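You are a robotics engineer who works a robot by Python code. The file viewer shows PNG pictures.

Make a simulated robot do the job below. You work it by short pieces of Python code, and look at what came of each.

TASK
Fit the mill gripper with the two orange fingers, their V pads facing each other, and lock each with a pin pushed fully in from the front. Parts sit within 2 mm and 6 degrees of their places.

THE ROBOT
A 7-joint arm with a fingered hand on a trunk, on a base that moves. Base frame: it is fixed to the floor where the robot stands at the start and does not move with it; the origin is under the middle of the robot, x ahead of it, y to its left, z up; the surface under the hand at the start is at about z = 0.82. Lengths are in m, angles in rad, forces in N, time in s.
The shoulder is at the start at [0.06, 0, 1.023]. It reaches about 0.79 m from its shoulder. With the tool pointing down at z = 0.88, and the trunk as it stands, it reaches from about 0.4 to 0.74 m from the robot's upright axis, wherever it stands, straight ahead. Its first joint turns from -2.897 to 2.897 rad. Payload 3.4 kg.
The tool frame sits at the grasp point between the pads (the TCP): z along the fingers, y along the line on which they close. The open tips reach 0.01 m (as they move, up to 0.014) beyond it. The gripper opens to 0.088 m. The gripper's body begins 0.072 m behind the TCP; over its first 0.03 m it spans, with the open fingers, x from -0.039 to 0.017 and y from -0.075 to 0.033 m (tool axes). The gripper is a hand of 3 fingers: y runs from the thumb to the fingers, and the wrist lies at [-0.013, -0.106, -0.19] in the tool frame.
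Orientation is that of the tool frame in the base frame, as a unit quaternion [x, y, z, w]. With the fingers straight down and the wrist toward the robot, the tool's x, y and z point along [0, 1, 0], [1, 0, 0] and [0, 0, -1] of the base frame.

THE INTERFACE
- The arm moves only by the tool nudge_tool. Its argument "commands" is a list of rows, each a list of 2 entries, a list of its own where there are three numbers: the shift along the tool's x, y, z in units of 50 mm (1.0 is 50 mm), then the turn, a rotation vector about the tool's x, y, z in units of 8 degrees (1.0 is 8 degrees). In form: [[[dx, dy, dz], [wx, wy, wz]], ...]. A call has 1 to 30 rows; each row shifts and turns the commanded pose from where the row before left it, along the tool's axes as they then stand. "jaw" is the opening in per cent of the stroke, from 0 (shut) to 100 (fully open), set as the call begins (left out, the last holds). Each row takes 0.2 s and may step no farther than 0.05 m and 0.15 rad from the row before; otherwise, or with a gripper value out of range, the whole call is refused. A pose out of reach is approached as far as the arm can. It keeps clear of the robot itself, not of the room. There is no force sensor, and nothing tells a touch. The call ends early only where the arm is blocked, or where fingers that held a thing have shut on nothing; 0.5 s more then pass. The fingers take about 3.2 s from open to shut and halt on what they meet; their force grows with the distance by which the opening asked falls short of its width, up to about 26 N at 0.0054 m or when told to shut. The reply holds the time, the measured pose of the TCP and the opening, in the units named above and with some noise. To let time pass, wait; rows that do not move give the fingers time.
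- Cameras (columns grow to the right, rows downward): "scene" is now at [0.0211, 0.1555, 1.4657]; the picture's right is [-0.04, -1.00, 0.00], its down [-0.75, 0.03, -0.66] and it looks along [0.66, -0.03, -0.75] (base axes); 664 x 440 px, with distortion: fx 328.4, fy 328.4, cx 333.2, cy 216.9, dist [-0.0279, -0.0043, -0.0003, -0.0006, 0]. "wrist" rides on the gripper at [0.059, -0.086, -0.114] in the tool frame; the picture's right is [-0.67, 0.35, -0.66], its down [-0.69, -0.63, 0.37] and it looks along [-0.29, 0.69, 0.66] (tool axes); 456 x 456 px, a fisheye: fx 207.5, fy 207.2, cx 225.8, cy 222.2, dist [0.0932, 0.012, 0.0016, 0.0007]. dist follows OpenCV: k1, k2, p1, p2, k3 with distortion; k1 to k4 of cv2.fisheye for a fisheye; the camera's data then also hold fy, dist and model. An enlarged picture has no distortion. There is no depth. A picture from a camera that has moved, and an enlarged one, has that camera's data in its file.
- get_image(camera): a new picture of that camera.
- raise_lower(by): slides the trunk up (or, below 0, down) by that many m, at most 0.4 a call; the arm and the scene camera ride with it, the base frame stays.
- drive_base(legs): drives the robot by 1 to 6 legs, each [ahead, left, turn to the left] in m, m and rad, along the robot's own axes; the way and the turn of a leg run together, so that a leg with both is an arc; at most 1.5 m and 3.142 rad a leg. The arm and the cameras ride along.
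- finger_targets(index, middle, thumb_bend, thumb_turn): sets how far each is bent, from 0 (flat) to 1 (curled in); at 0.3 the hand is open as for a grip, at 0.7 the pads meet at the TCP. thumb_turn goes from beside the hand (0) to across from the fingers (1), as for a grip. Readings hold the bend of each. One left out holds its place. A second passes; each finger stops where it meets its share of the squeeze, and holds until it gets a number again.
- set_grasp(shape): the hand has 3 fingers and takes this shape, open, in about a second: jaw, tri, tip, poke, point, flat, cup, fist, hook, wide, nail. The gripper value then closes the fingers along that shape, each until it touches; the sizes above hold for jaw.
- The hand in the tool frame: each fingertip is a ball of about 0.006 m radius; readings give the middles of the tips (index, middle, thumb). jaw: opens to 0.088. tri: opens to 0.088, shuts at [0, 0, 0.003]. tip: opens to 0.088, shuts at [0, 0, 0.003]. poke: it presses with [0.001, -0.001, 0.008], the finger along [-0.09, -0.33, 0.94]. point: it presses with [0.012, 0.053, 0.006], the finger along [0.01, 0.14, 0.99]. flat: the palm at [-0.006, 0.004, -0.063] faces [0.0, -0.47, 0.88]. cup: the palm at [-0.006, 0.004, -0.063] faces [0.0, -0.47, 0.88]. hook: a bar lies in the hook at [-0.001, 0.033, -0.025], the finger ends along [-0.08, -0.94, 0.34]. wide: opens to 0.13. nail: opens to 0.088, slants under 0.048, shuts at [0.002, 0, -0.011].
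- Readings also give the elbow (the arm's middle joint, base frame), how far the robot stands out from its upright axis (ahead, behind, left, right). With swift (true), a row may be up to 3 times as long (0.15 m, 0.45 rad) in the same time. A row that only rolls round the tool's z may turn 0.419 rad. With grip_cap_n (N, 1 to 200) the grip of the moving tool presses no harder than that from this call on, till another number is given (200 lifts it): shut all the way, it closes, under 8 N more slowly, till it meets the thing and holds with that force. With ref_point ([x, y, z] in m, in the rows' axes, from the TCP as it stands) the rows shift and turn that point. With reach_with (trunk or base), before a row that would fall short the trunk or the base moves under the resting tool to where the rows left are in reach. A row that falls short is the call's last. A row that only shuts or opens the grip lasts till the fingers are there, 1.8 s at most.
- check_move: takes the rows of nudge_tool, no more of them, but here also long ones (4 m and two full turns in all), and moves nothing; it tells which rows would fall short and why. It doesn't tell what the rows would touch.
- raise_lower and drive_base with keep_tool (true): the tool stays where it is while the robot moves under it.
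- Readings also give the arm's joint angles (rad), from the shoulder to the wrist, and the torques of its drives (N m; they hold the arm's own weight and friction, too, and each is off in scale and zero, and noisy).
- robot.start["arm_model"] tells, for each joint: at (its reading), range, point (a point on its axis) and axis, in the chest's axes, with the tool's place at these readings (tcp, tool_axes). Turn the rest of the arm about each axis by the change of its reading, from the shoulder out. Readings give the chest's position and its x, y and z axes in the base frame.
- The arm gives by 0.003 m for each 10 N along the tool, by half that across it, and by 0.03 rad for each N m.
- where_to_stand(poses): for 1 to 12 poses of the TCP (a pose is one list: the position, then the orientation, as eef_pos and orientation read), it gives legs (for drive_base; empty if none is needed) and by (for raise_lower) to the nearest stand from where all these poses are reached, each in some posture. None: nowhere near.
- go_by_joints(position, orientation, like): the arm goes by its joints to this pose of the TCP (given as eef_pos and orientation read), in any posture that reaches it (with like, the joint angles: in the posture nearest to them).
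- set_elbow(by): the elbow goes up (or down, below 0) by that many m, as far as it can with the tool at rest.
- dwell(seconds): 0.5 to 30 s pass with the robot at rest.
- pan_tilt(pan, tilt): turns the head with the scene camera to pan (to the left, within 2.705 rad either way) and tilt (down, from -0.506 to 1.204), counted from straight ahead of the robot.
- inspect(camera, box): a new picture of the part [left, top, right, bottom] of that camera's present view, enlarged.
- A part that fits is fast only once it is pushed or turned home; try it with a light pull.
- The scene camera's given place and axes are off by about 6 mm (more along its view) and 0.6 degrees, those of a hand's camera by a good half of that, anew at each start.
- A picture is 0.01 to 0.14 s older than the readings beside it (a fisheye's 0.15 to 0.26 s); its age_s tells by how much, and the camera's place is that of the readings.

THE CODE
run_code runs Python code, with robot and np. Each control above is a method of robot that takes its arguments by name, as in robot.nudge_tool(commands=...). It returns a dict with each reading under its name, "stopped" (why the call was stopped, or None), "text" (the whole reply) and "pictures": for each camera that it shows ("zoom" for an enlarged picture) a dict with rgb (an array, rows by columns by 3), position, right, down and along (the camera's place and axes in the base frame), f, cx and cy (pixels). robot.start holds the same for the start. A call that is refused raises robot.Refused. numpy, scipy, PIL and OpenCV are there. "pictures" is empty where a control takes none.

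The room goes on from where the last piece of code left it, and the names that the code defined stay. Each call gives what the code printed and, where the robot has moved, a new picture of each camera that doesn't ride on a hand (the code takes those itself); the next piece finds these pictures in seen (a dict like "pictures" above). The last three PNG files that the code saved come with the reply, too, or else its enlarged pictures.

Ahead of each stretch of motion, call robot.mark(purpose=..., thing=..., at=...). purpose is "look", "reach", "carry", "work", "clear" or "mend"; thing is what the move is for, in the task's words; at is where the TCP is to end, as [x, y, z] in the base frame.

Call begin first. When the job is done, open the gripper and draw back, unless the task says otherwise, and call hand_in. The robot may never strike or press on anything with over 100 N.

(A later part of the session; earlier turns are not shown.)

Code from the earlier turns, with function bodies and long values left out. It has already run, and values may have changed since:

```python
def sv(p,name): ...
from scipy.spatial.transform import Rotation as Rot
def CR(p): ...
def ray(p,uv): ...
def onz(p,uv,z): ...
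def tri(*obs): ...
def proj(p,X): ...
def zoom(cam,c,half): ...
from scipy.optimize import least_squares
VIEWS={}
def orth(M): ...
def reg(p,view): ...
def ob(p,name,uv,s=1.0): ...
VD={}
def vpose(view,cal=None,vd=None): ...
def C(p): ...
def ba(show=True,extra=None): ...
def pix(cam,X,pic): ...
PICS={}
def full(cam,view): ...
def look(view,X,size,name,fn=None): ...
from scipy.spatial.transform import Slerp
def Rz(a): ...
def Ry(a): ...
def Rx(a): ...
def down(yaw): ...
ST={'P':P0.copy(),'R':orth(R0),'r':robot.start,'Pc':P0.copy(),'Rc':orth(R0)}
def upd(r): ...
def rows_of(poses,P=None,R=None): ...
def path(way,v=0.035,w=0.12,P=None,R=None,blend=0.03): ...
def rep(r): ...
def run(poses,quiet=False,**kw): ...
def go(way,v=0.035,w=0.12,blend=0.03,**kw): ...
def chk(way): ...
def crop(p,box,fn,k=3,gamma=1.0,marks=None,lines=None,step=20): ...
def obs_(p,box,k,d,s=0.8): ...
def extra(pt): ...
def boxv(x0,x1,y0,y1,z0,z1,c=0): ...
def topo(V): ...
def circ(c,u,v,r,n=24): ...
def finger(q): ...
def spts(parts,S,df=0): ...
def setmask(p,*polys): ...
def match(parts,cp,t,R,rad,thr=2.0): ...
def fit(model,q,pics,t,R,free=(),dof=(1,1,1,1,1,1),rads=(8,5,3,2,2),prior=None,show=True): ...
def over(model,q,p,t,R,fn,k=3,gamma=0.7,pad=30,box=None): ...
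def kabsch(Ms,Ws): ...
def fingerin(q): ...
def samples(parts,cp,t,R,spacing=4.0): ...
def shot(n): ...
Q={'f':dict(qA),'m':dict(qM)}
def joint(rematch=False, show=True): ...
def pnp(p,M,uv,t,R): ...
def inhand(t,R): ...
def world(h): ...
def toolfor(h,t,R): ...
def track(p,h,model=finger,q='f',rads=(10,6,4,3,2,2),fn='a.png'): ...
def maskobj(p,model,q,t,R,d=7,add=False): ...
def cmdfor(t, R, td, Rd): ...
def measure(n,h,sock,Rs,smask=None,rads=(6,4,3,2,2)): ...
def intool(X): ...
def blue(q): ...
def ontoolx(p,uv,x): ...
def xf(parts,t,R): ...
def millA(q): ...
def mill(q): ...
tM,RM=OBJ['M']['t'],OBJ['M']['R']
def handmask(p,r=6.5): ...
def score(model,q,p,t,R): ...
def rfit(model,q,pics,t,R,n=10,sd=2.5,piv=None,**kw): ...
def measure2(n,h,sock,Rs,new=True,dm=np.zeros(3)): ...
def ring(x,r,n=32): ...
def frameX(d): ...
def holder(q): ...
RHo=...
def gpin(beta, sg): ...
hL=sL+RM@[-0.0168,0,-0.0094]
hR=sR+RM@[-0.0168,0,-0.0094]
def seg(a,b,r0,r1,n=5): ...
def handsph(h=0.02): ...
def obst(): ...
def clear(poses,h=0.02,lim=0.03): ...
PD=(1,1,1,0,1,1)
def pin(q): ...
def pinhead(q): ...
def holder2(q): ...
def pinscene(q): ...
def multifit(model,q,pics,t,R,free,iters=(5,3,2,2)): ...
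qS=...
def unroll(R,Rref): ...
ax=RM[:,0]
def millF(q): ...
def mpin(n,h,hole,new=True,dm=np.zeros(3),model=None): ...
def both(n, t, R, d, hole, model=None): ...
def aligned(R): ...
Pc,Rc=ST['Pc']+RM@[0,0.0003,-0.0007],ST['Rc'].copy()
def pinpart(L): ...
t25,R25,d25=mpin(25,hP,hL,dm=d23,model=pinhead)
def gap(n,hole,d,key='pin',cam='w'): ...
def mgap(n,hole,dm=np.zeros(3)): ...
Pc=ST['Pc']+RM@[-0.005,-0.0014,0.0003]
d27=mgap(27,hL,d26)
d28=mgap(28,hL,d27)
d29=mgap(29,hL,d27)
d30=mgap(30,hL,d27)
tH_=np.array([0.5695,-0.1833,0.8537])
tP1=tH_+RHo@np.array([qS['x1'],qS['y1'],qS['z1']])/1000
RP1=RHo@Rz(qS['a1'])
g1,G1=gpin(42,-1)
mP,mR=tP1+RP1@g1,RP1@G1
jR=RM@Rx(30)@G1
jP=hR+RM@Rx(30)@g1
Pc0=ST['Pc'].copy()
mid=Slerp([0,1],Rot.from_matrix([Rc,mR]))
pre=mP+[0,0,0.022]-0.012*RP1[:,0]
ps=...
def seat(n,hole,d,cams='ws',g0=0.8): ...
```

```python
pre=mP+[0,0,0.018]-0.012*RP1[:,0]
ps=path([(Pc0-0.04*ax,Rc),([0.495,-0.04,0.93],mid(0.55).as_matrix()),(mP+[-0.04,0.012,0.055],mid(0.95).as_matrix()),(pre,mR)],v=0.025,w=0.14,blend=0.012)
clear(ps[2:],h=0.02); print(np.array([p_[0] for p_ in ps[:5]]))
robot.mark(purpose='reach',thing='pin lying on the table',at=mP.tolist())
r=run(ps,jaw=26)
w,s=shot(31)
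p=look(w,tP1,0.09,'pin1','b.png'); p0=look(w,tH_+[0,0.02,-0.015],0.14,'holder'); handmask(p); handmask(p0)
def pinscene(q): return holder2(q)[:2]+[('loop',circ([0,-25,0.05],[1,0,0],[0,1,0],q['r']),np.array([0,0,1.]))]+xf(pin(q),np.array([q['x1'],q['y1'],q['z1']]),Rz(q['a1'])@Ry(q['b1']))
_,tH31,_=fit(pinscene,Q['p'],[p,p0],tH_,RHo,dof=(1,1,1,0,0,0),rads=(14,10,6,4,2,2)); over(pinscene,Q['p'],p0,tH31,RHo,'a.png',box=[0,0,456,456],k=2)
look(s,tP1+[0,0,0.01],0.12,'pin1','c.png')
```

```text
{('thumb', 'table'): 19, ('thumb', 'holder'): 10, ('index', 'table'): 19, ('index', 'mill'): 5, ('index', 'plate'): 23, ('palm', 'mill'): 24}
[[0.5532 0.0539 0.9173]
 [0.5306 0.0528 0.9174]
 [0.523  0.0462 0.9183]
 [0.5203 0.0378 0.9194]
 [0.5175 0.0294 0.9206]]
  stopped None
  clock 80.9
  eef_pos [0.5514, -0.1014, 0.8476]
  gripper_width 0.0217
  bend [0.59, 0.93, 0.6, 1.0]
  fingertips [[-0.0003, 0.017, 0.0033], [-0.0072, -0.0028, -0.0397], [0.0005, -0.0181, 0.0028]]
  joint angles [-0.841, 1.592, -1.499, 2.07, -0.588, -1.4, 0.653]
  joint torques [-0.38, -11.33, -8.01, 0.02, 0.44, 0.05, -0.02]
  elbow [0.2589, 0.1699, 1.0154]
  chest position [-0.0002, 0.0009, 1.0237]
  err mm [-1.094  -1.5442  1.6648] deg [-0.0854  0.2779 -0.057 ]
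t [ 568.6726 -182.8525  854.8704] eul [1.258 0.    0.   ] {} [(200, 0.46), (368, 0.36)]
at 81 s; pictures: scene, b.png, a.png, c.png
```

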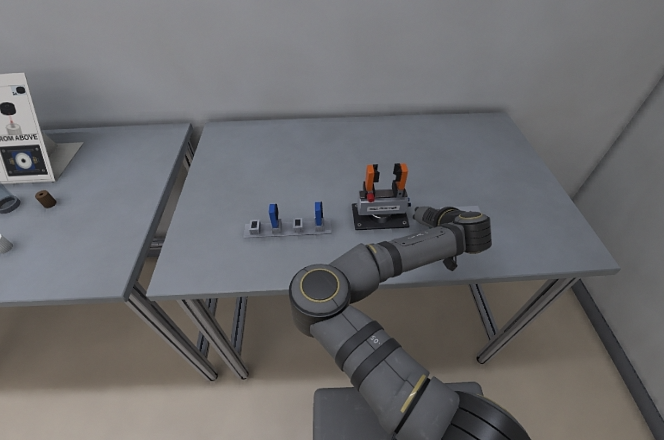

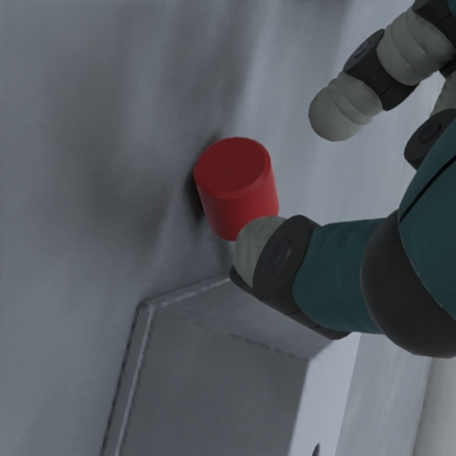

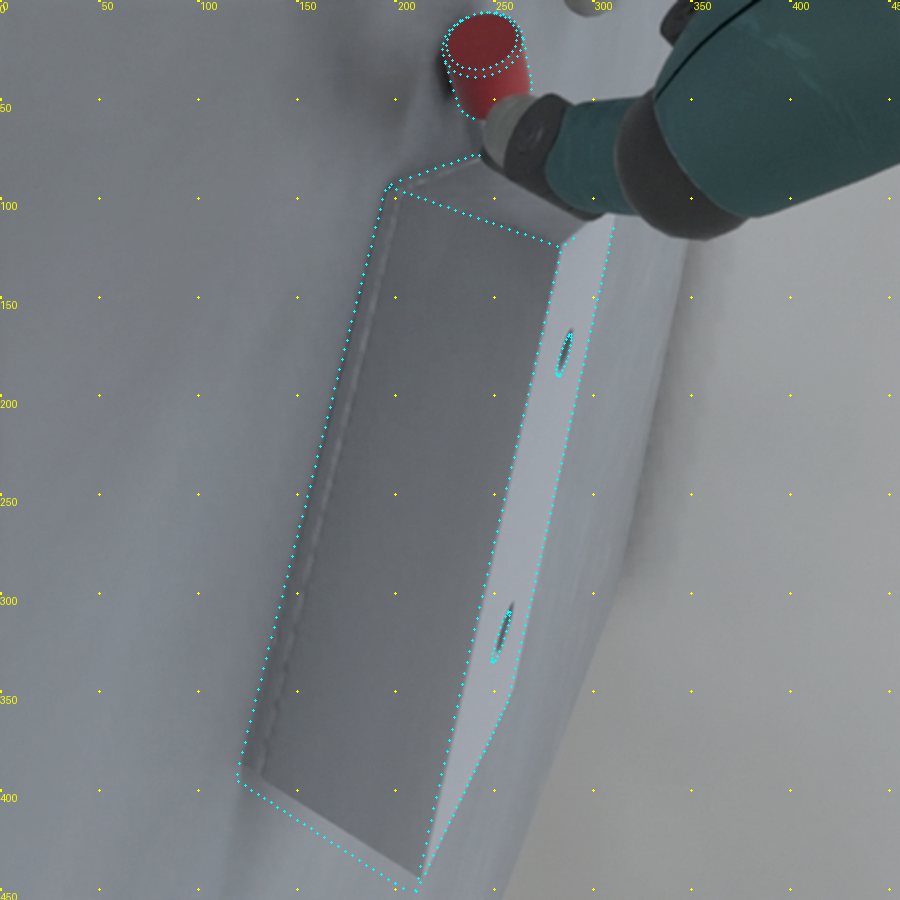

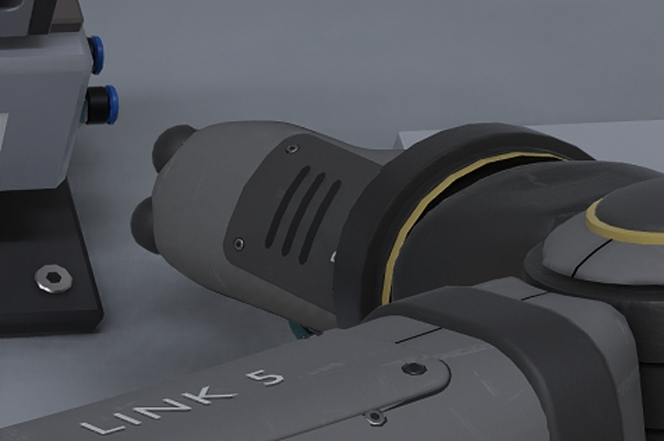

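```python
Q['p']['h']=36
p0=PICS['w31','holder']; p=PICS['w31','pin1']
uv=np.array([(559,246),(420,878),(241,763),(386,190),(508,688),(482,41)])/(900/456)-0.5
e_=np.array([qS['x1'],qS['y1'],qS['z1']])+Rz(qS['a1'])@[-16.2,0,0]
t,R=pnp(p0,[[-20,50,0],[-20,-50,0],[-20,-50,-36],[-20,50,-36],[20,-50,0],e_],uv,tH_,RHo); print(t,Rot.from_matrix(R).as_euler('ZYX',degrees=True))
_,tH31,RH31=fit(pinscene,Q['p'],[p,p0],t,R,rads=(4,3,2,2)); over(pinscene,Q['p'],p0,tH31,RH31,'a.png',box=[0,0,456,456],k=2); over(pinscene,Q['p'],p,tH31,RH31,'b.png',box=[100,50,400,350],k=3)
t1=tH31+RH31@np.array([qS['x1'],qS['y1'],qS['z1']])/1000; R1_=RH31@Rz(qS['a1'])
print('tips in pin frame',(np.array(ST['r']['fingertips'])@ST['R'].T+ST['P']-t1)@R1_*1000)
print('pre-mP',(pre-mP)@R1_*1000)
```

```text
[ 0.5724 -0.1838  0.8538] [ 1.4508  0.3501 -0.1678]
t [ 571.437  -182.9478  854.4343] eul [ 1.23   -0.0101 -0.4681] {} [(209, 0.26), (395, 0.25)]
tips in pin frame [[-23.0131  13.6306  19.5939]
 [-46.3655  -6.2283  56.3218]
 [-23.9609 -21.4686  19.3706]]
pre-mP [-11.9025  -0.1163  18.0642]
at 81 s; pictures: a.png, b.png
```

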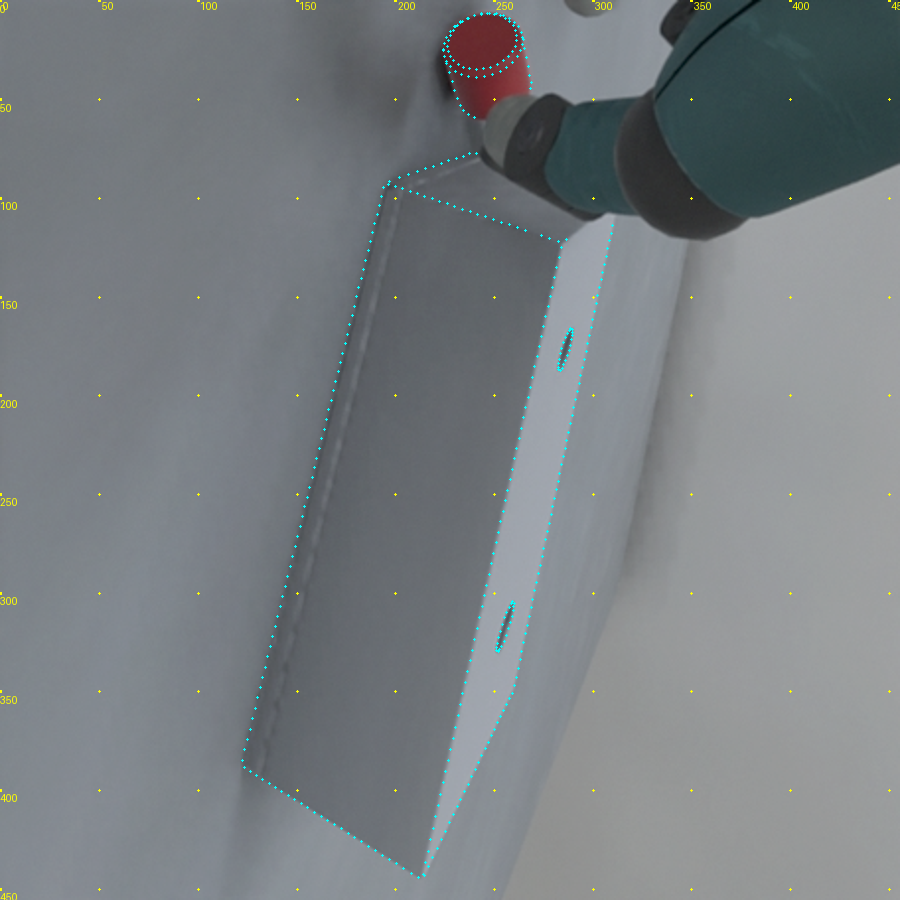

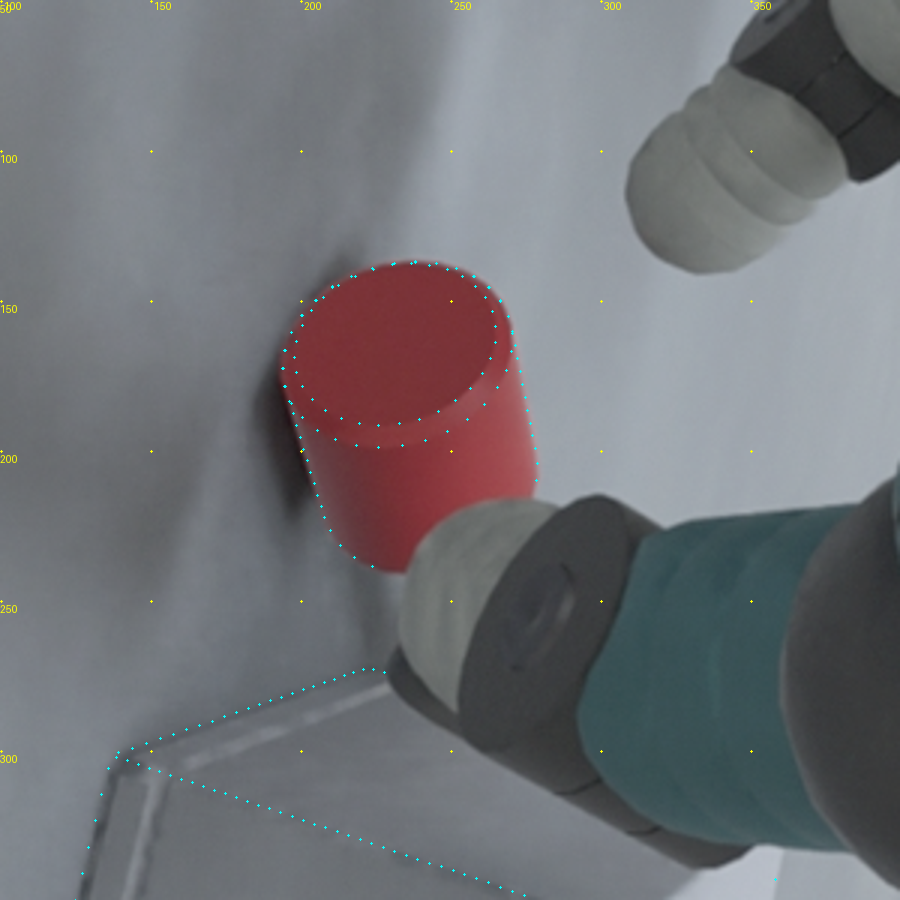

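```python
Pc=ST['Pc'].copy(); mP2=Pc+RP1@[0.0138,0.0034,-0.018]
robot.mark(purpose='reach',thing='pin lying on the table',at=mP2.tolist())
r=run([(Pc+RP1@np.array(v)/1000,mR) for v in([3,2,-2],[8,3.4,-7],[12,3.4,-13],[13.5,3.4,-16.5],[13.8,3.4,-18])])
def mlie(n,t,R):
    w,s=shot(n)
    p=look(w,tP1-0.008*RP1[:,0],0.06,'pin1'); p0=look(w,tH_+[0,0.02,-0.015],0.14,'holder'); handmask(p); handmask(p0)
    _,t,R=rfit(pinscene,Q['p'],[p,p0],t,R,dof=(1,1,1,0,0,0),sd=0.001,n=6); over(pinscene,Q['p'],p0,t,R,'a.png',box=[0,0,456,456],k=1.6); over(pinscene,Q['p'],p,t,R,'b.png',box=[0,0,456,456],k=2)
    t1=t+R@np.array([qS['x1'],qS['y1'],qS['z1']])/1000; R1_=R@Rz(qS['a1'])
    print('tips in pin frame',(np.array(ST['r']['fingertips'])@ST['R'].T+ST['P']-t1)@R1_*1000); return t,t1,R1_
tH32,t1,R1_=mlie(32,tH31,RH31)
```

```text
stopped None
  clock 82.3
  eef_pos [0.5656, -0.1058, 0.8302]
  gripper_width 0.0216
  bend [0.59, 0.93, 0.6, 1.0]
  fingertips [[-0.0003, 0.017, 0.0033], [-0.0072, -0.0028, -0.0397], [0.0005, -0.0181, 0.0028]]
  joint angles [-0.798, 1.62, -1.466, 1.997, -0.55, -1.367, 0.651]
  joint torques [0.16, -10.95, -7.14, 0.05, 0.29, 0.08, 0.01]
  elbow [0.266, 0.1615, 1.0041]
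  chest position [-0.0005, 0.0016, 1.0216]
  err mm [0.2336 0.0807 2.2648] deg [-0.0201  0.1414 -0.0046]
t [ 572.0019 -182.3274  854.1498] eul [ 1.2293 -0.0101 -0.4672] {} [(220, 0.48), (304, 0.5)]
tips in pin frame [[ -9.3591  18.4095   2.4752]
 [-32.7358  -1.5578  39.1289]
 [-10.2748 -16.6899   2.1674]]
at 82 s; pictures: scene, a.png, b.png
```

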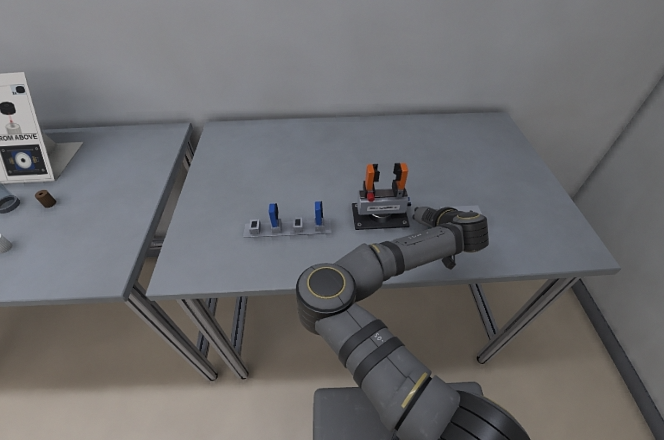

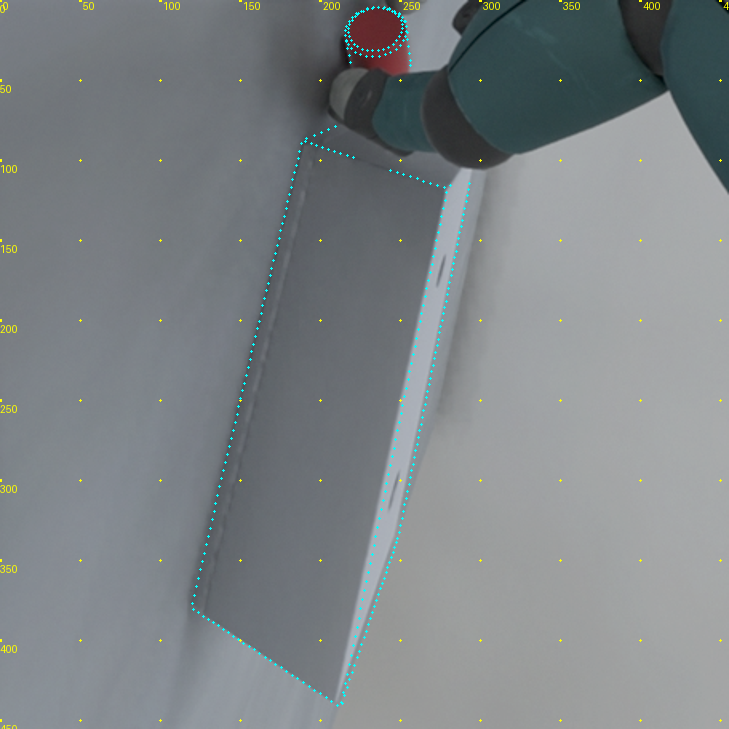

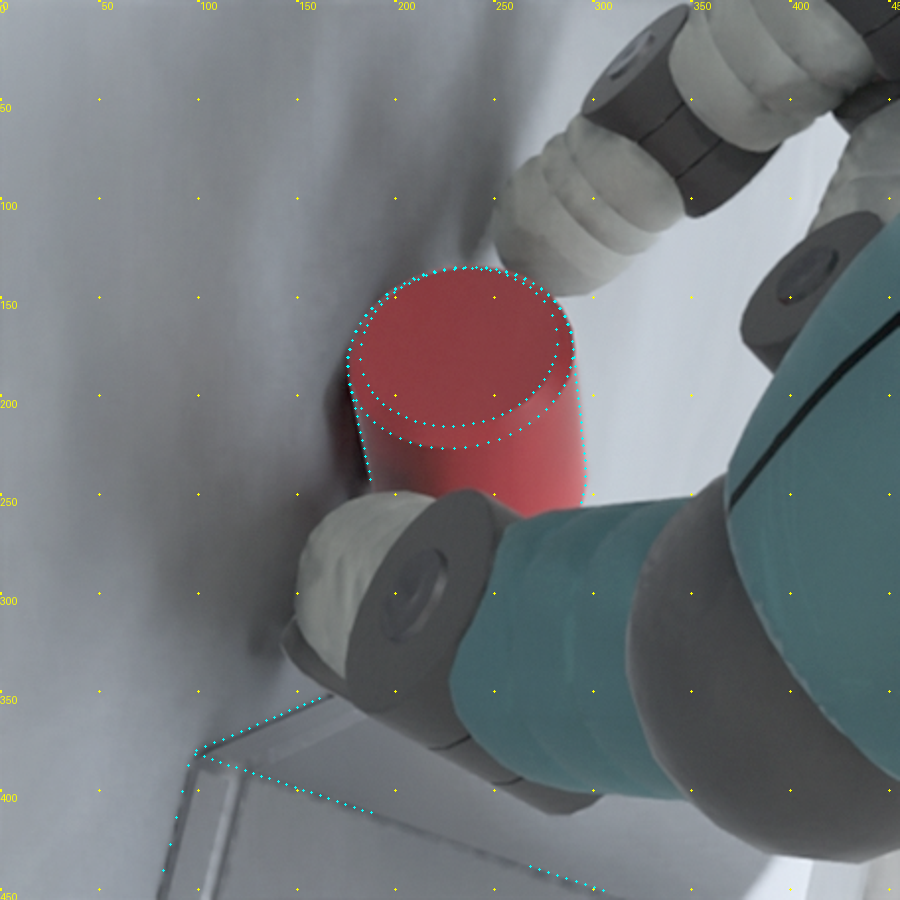

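```python
mP3=mP2+RP1@[0,-0.001,-0.0019]
r=run([(mP3,mR)],quiet=True); print(r['joint torques'])
r=run([(mP3,mR)],jaw=0,grip_cap_n=7)
tH33,t1,R1_=mlie(33,tH32,RH31)
p=PICS['w33','pin1']
_,t,R=rfit(pinhead,Q['p'],[p],t1,R1_,dof=PD); R=unroll(R,R1_); print((t-t1)@R1_*1000,np.degrees(R[:,0]@R1_)[1:])
print('tips',(np.array(ST['r']['fingertips'])@ST['R'].T+ST['P']-t)@R*1000)
```

```text
[0.65, -10.58, -5.43, 0.81, -0.07, 0.16, 0.0]
  stopped None
  clock 84.3
  eef_pos [0.5656, -0.1062, 0.8302]
  gripper_width 0.0066
  bend [0.62, 0.97, 0.65, 1.0]
  fingertips [[-0.0004, 0.012, 0.0042], [-0.0069, -0.003, -0.0453], [0.0001, -0.012, 0.0025]]
  joint angles [-0.794, 1.62, -1.464, 1.997, -0.543, -1.368, 0.644]
  joint torques [0.53, -9.29, -4.77, 0.88, -0.46, 0.17, 0.08]
  elbow [0.266, 0.1615, 1.0041]
  chest position [-0.0007, 0.0018, 1.0216]
  err mm [0.8618 0.4587 4.1648] deg [ 0.0314 -0.0338  0.0122]
t [ 571.0398 -182.3487  854.8333] eul [ 1.2288 -0.0103 -0.4704] {} [(150, 0.46), (314, 0.51)]
tips in pin frame [[ -7.702   13.7358   1.202 ]
 [-35.7637  -1.5707  42.3814]
 [ -9.1893 -10.2712   1.9718]]
t [ 570.8754 -108.2759  826.7498] eul [-21.993    8.5418   2.1768] {} [(117, 0.45)]
[-5.3971  3.4373  0.5194] [16.5796 -8.7026]
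tips [[  0.6981  10.5375   0.5571]
 [-36.5067   4.9407  36.64  ]
 [ -7.7713 -11.9882   0.5494]]
at 84 s; pictures: scene, a.png, b.png
```

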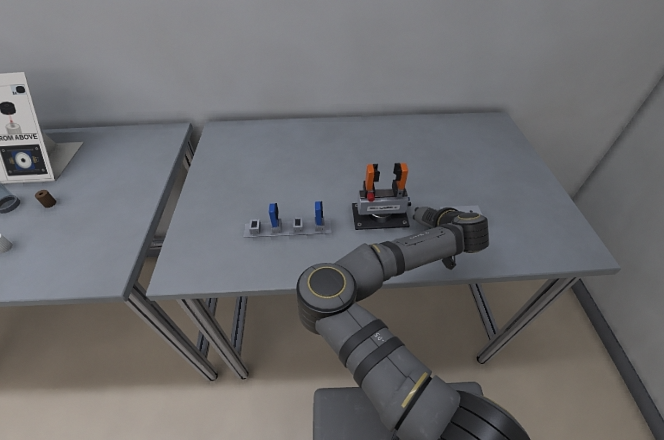

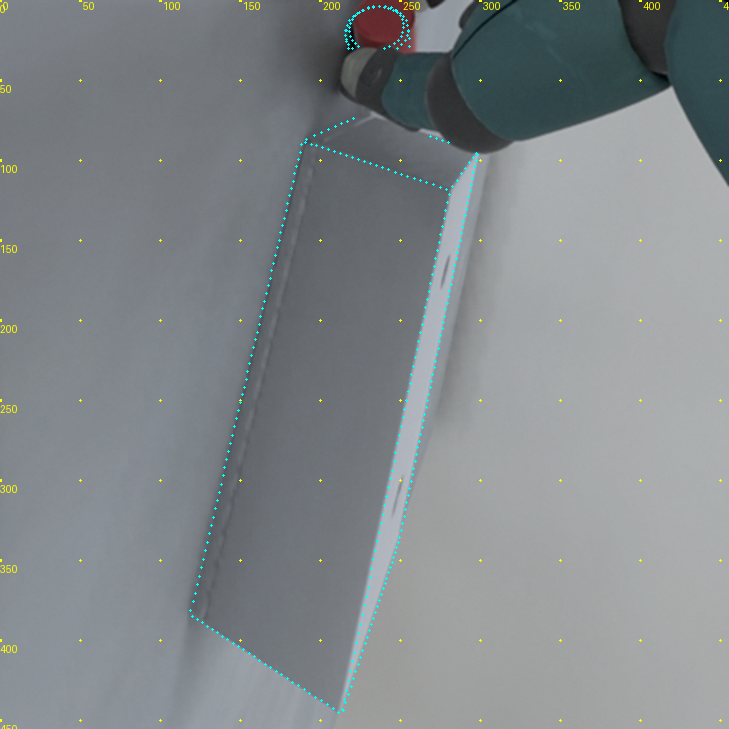

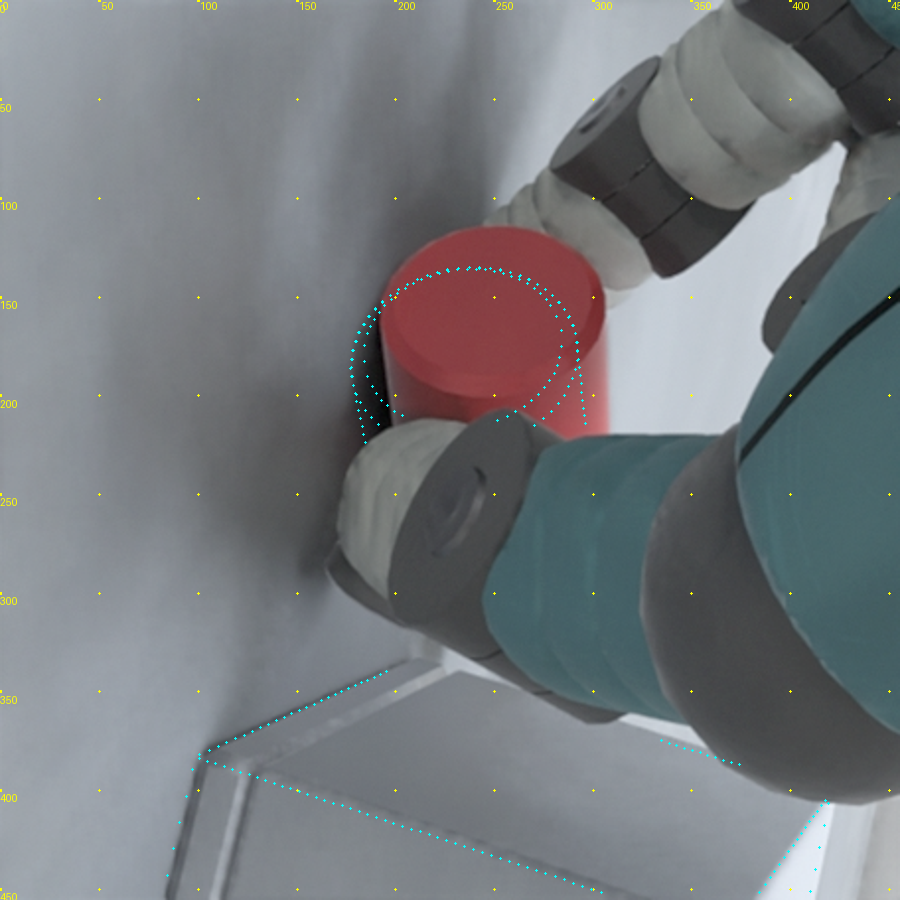

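```python
def headinit(p,uv,R,depthref):
    o,d=ray(C(p),uv); e=o+d*np.linalg.norm(depthref-o); return e+R[:,0]*0.0162
t=headinit(p,(249,153.5),R1_,t1-0.0162*R1_[:,0])
_,t33,R33=rfit(pinhead,Q['p'],[p],t,R1_,dof=PD,piv=t-0.016*R1_[:,0],sd=4); R33=unroll(R33,R1_); print((t33-t1)@R1_*1000,np.degrees(R33[:,0]@R1_)[1:])
print('tips',(np.array(ST['r']['fingertips'])@ST['R'].T+ST['P']-t33)@R33*1000)
over(pinhead,Q['p'],p,t33,R33,'a.png',k=4,pad=50)
```

```text
t [ 572.9393 -111.3318  827.0109] eul [-42.072    0.8904   1.6485] {} [(168, 0.25)]
[-1.8696  2.3568  0.7548] [-3.112  -1.2204]
tips [[ -6.45    11.0452   0.3163]
 [-34.5097  -5.7868  40.8976]
 [ -6.6472 -13.0076   1.0681]]
at 84 s; pictures: a.png
```

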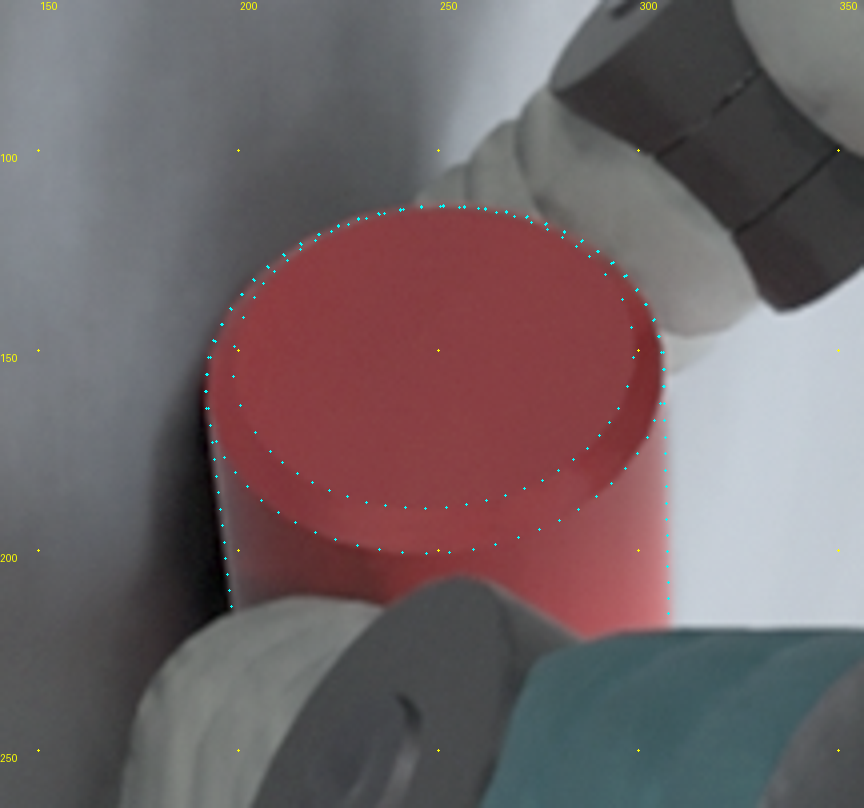

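```python
hP=inhand(t33,R33)
jP,jR=toolfor(hP,hR,RM@Rx(30))
robot.mark(purpose='carry',thing='pin to the right finger',at=jP.tolist())
up=[(mP3+RP1@np.array(v)/1000,mR) for v in([0,0.3,5],[-0.5,2,11],[-2,4,19],[-5,5,29],[-10,5,42])]
mid=Slerp([0,1],Rot.from_matrix([mR,jR]))
ps=up+path([([0.525,-0.075,0.905],mid(0.35).as_matrix()),(jP-0.056*ax+[0,-0.008,0],jR),(jP-0.043*ax,jR)],v=0.022,w=0.1,blend=0.012,P=up[-1][0],R=mR)
clear(ps[2:],h=0.012); print(np.array([P+R@(hP[0]+hP[1]@[0.031,0,0]) for P,R in ps]).round(3).tolist())
r=run(ps,grip_cap_n=10)
w,s=shot(34); t,R=world(hP)
p=look(w,t+R@[-0.005,0,0],0.06,'pin','a.png'); handmask(p)
p0=look(w,tM+[-0.01,0,0.015],0.14,'socks','b.png')
p3=look(s,hR+[-0.02,0,0],0.10,'pin','c.png')
```

```text
{('thumb', 'table'): 18, ('thumb', 'holder'): 10, ('index', 'table'): 18, ('index', 'mill'): -1, ('index', 'plate'): 27, ('index', 'sockR'): 26, ('palm', 'mill'): 11, ('palm', 'sockR'): 29}
[[0.595, -0.132, 0.827], [0.596, -0.131, 0.833], [0.596, -0.128, 0.841], [0.594, -0.126, 0.851], [0.59, -0.122, 0.864], [0.586, -0.118, 0.869], [0.578, -0.109, 0.879], [0.57, -0.101, 0.889], [0.563, -0.092, 0.898], [0.56, -0.082, 0.902], [0.56, -0.072, 0.904], [0.558, -0.062, 0.907], [0.557, -0.052, 0.909], [0.556, -0.042, 0.912], [0.554, -0.033, 0.915], [0.56, -0.022, 0.917], [0.566, -0.019, 0.917]]
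  stopped None
  clock 88.2
  eef_pos [0.5259, -0.0229, 0.919]
  gripper_width 0.0065
  bend [0.63, 1.0, 0.65, 1.0]
  fingertips [[0.0005, 0.0118, 0.0032], [-0.0078, -0.0021, -0.047], [-0.0002, -0.0137, 0.0028]]
  joint angles [-0.295, 1.002, -1.018, 1.808, -1.089, -1.979, 0.131]
  joint torques [0.1, -14.91, -4.95, -2.01, 0.31, -0.37, 0.04]
  elbow [0.2873, 0.0416, 1.1473]
  chest position [0.0002, 0.0001, 1.0229]
  err mm [ 0.194  -1.0044  0.0754] deg [ 0.1097  0.0911 -0.0252]
at 88 s; pictures: scene, a.png, b.png, c.png
```

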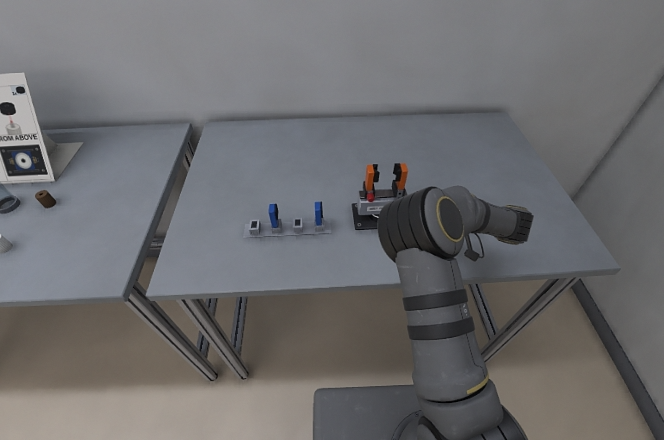

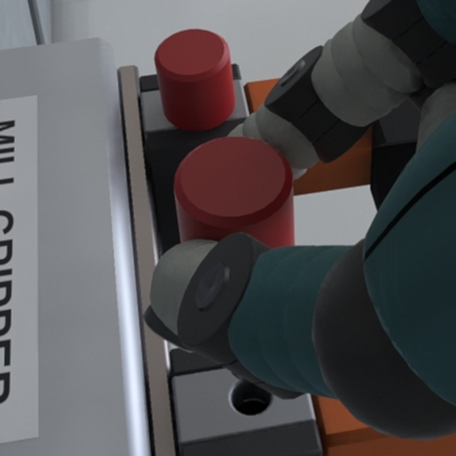

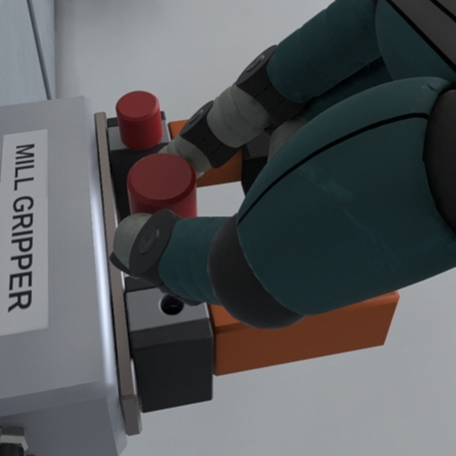

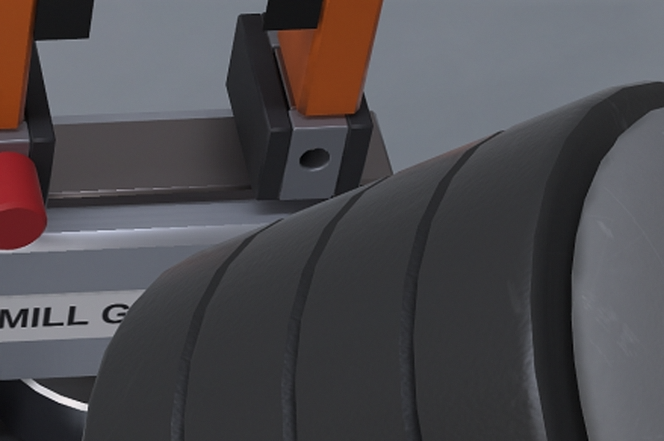

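```python
p=PICS['w34','pin']; t,R=world(hP); R0=R.copy()
t=headinit(p,(233,177),R,t-0.0162*R[:,0])
_,t34,R34=rfit(pinhead,Q['p'],[p],t,R,dof=PD,piv=t-0.016*R[:,0],sd=3); R34=unroll(R34,R0)
over(pinhead,Q['p'],p,t34,R34,'a.png',k=4,pad=50)
p0=PICS['w34','socks']; setmask(p0,[(125,160),(165,145),(270,40),(380,0),(456,0),(456,275),(300,320),(260,332),(215,308),(160,292),(112,272),(110,230)])
p1=look('w34',hR+RM@[0.015,0,0],0.07,'sock'); handmask(p1)
_,tm,Rm=rfit(millF,Q['m'],[p1,p0],tM,RM,dof=(1,1,1,0,0,0),sd=0.001,n=6); d34=tm-tM
over(millF,Q['m'],p1,tm,RM,'b.png',box=[0,0,456,456],k=1.8,gamma=0.55); over(millF,Q['m'],p0,tm,RM,'c.png',box=[0,0,456,456],k=1.8,gamma=0.55)
print('shift',d34*1000,'shoulder rel',RM.T@(t34-hR-d34)*1000,'tip rel',RM.T@(t34+R34@[.031,0,0]-hR-d34)*1000,'axis deg',np.degrees(RM.T@R34[:,0])[1:])
AM=robot.start['arm_model']
def fk(q):
    T=np.eye(4); pts=[]
    for i in range(7):
        a=np.array(AM['axis'][i]); a/=np.linalg.norm(a); c=np.array(AM['point'][i]); pts.append(T[:3,:3]@c+T[:3,3])
        Ri=Rot.from_rotvec(a*(q[i]-AM['at'][i])).as_matrix(); Ti=np.eye(4); Ti[:3,:3]=Ri; Ti[:3,3]=c-Ri@c; T=T@Ti
    ch=np.array(ST['r']['chest position'])
    return T[:3,:3]@AM['tcp']+T[:3,3]+ch,T[:3,:3]@np.array(AM['tool_axes']).T,np.array(pts)+ch
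def ik(P,R,ez,q0):
    def res(q):
        p,r_,pts=fk(q); return np.r_[(p-P)*10,Rot.from_matrix(r_@R.T).as_rotvec(),(pts[3,2]-ez)*3]
    s=least_squares(res,q0); return s.x,fk(s.x)[2],s.cost
q0=np.array(ST['r']['joint angles']); print(fk(q0)[0])
cam=VIEWS['s34'][1]
for roll in(30,20,10):
    P_,R_=toolfor(hP,hR-0.036*ax,RM@Rx(roll)); q=q0
    for ez in(1.147,1.12,1.09,1.05):
        q,pts,c=ik(P_,R_,ez,q); d=P_-cam; d/=np.linalg.norm(d); print(roll,ez,q.round(2),round(c,6),'elbow off the sight line',np.linalg.norm(np.cross(pts[3]-cam,d)).round(3))
```

```text
t [535.1687 -21.7353 917.4863] eul [ 2.1302  0.066  30.1123] {} [(185, 0.25)]
t [594.4983  19.4611 927.9588] eul [ 1.2389 -0.0002 -0.001 ] {} [(158, 0.26), (180, 0.51)]
shift [0.9057 1.3808 1.7058] shoulder rel [-43.4066  -3.9038  -1.0725] tip rel [-12.4103  -3.4217  -1.1082] axis deg [ 0.8912 -0.066 ]
[ 0.5275 -0.0246  0.9194]
30 1.147 [-0.3   1.01 -1.01  1.79 -1.08 -1.97  0.14] 0.0 elbow off the sight line 0.029
30 1.12 [-0.38  1.14 -1.15  1.79 -0.93 -2.07  0.22] 0.0 elbow off the sight line 0.036
30 1.09 [-0.43  1.27 -1.26  1.79 -0.75 -2.16  0.32] 0.0 elbow off the sight line 0.059
30 1.05 [-0.48  1.44 -1.39  1.79 -0.51 -2.26  0.47] 0.0 elbow off the sight line 0.091
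20 1.147 [-0.44  1.02 -1.17  1.83 -1.1  -1.91  0.12] 0.0 elbow off the sight line 0.029
20 1.12 [-0.49  1.15 -1.28  1.83 -0.96 -2.01  0.18] 0.0 elbow off the sight line 0.051
20 1.09 [-0.52  1.29 -1.37  1.83 -0.81 -2.1   0.26] 0.0 elbow off the sight line 0.075
20 1.05 [-0.55  1.46 -1.49  1.83 -0.6  -2.2   0.4 ] 0.0 elbow off the sight line 0.104
10 1.147 [-0.56  1.04 -1.3   1.87 -1.14 -1.83  0.09] 0.0 elbow off the sight line 0.048
10 1.12 [-0.6   1.17 -1.39  1.87 -1.02 -1.93  0.14] 0.0 elbow off the sight line 0.071
10 1.09 [-0.62  1.3  -1.47  1.87 -0.88 -2.02  0.22] 0.0 elbow off the sight line 0.093
10 1.05 [-0.63  1.47 -1.57  1.87 -0.7  -2.13  0.33] 0.0 elbow off the sight line 0.119
at 88 s; pictures: a.png, b.png, c.png
```

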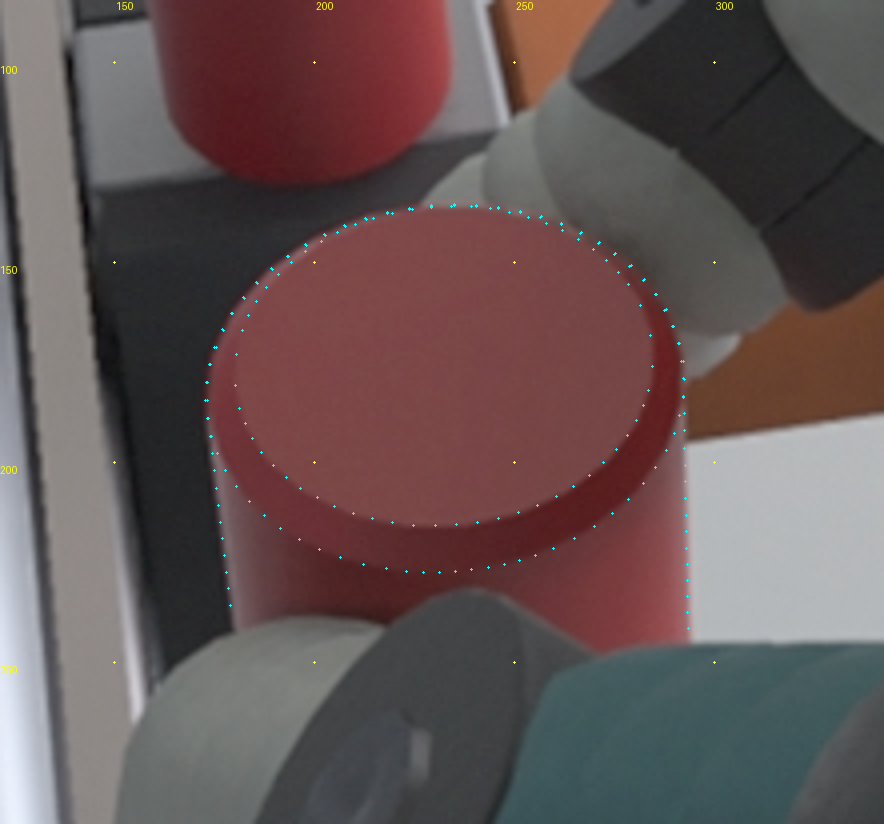

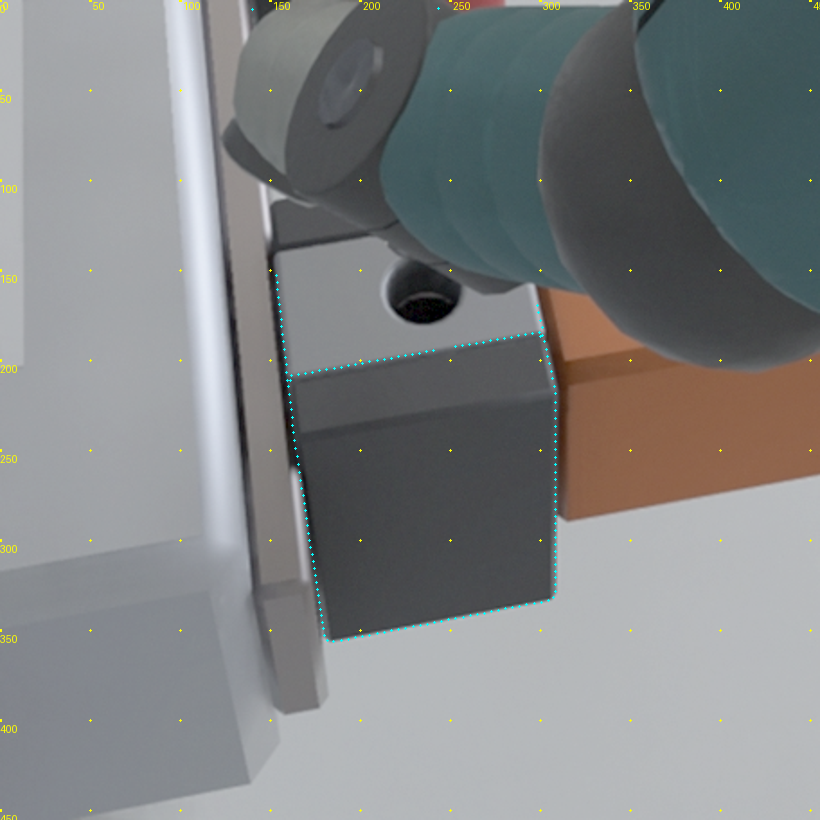

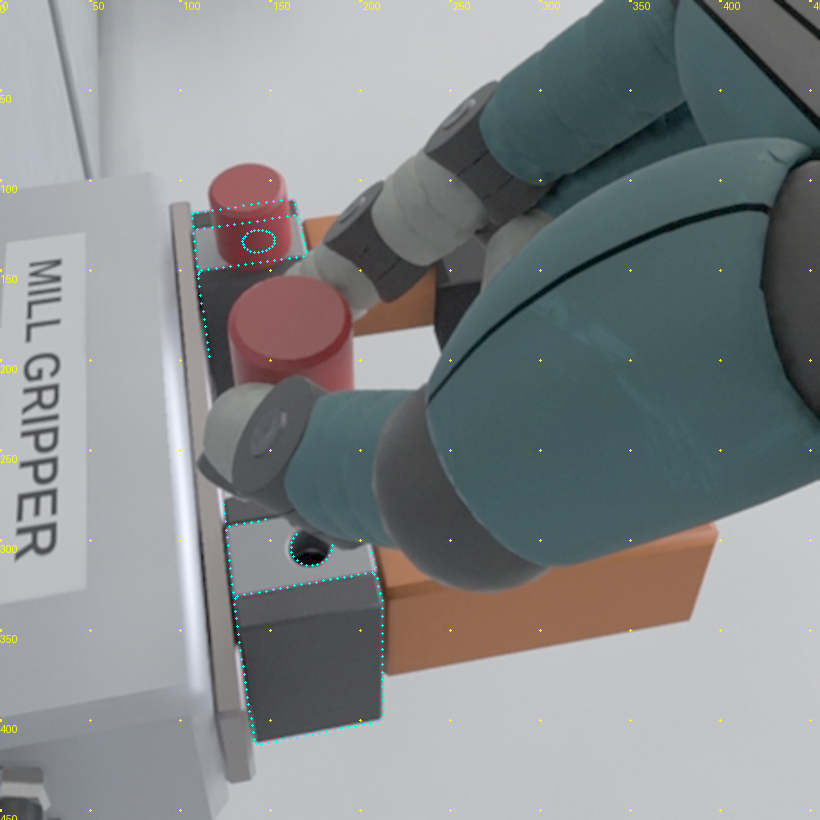

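```python
hP=inhand(t34,R34)
Rd=RM@Rx(-12)@RM.T@aligned(R34)
r=go([cmdfor(t34,R34,hR+d34-0.0345*ax+[0,0,-0.0003],Rd)],v=0.005,w=0.07)
def mpin2(n,h,dm,new=True):
    w,s=shot(n) if new else ('w%d'%n,'s%d'%n); t,R=world(h); R0=R.copy()
    p=look(w,t+R@[-0.005,0,0],0.06,'pin'); handmask(p)
    _,t,R=rfit(pinhead,Q['p'],[p],t,R,dof=PD,piv=t-0.010*R[:,0],sd=2); R=unroll(R,R0)
    p0=look(w,tM+[-0.01,0,0.0],0.11,'socks'); handmask(p0); maskobj(p0,pinhead,Q['p'],t,R,add=True); maskobj(p0,pinhead,Q['p'],hL+dm,RM,add=True)
    p1=look(w,hR+RM@[0.015,0,0],0.07,'sock'); handmask(p1)
    _,tm,Rm=rfit(millF,Q['m'],[p1,p0],tM+dm,RM,dof=(1,1,1,0,0,0),sd=0.001,n=6); d=tm-tM
    print('in-hand',inhand(t,R)[0]*1000,inhand(t,R)[1][:,0])
    print('shift',d*1000,'shoulder rel',RM.T@(t-hR-d)*1000,'tip rel',RM.T@(t+R@[.031,0,0]-hR-d)*1000,'axis deg',np.degrees(RM.T@R[:,0])[1:])
    over(pinhead,Q['p'],p,t,R,'a.png',k=3,pad=50); over(millF,Q['m'],p0,tm,RM,'b.png',box=[0,0,456,456],k=1.8,gamma=0.55)
    p3=look(s,hR+[-0.015,0,0],0.10,'pin'); over(pin,Q['p'],p3,t-d,R,'c.png',box=[180,60,500,360],k=3)
    return t,R,d
t35,R35,d35=mpin2(35,hP,d34); print(hP[0]*1000,hP[1][:,0])
```

```text
stopped None
  clock 89.7
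  eef_pos [0.5344, -0.0172, 0.9191]
  gripper_width 0.0065
  bend [0.63, 1.0, 0.65, 1.0]
  fingertips [[0.0005, 0.0118, 0.0032], [-0.0078, -0.0021, -0.047], [-0.0003, -0.0119, 0.0027]]
  joint angles [-0.387, 0.874, -1.045, 1.85, -1.237, -1.749, 0.066]
  joint torques [-0.53, -13.96, -5.36, -1.9, 0.29, -0.33, 0.04]
  elbow [0.2683, 0.0538, 1.1746]
  chest position [0.0001, 0.0002, 1.0228]
  err mm [-0.1002  0.1255 -0.7239] deg [ 0.1845  0.3082 -0.0481]
t [543.1107 -16.2563 916.2552] eul [ 1.2761 -0.1277 13.5457] {} [(180, 0.25)]
t [593.9787  19.2574 927.5073] eul [1.239 0.    0.   ] {} [(126, 0.26), (114, 0.25)]
in-hand [-4.3519 -0.5366  8.1014] [-0.7306 -0.0385  0.6818]
shift [0.3861 1.1771 1.2543] shoulder rel [-34.8241   1.5945  -1.8521] tip rel [-3.8241  1.6146 -1.783 ] axis deg [0.0371 0.1277]
[-5.5873 -0.4388  7.6253] [-0.7267 -0.0412  0.6858]
at 90 s; pictures: scene, a.png, b.png, c.png
```

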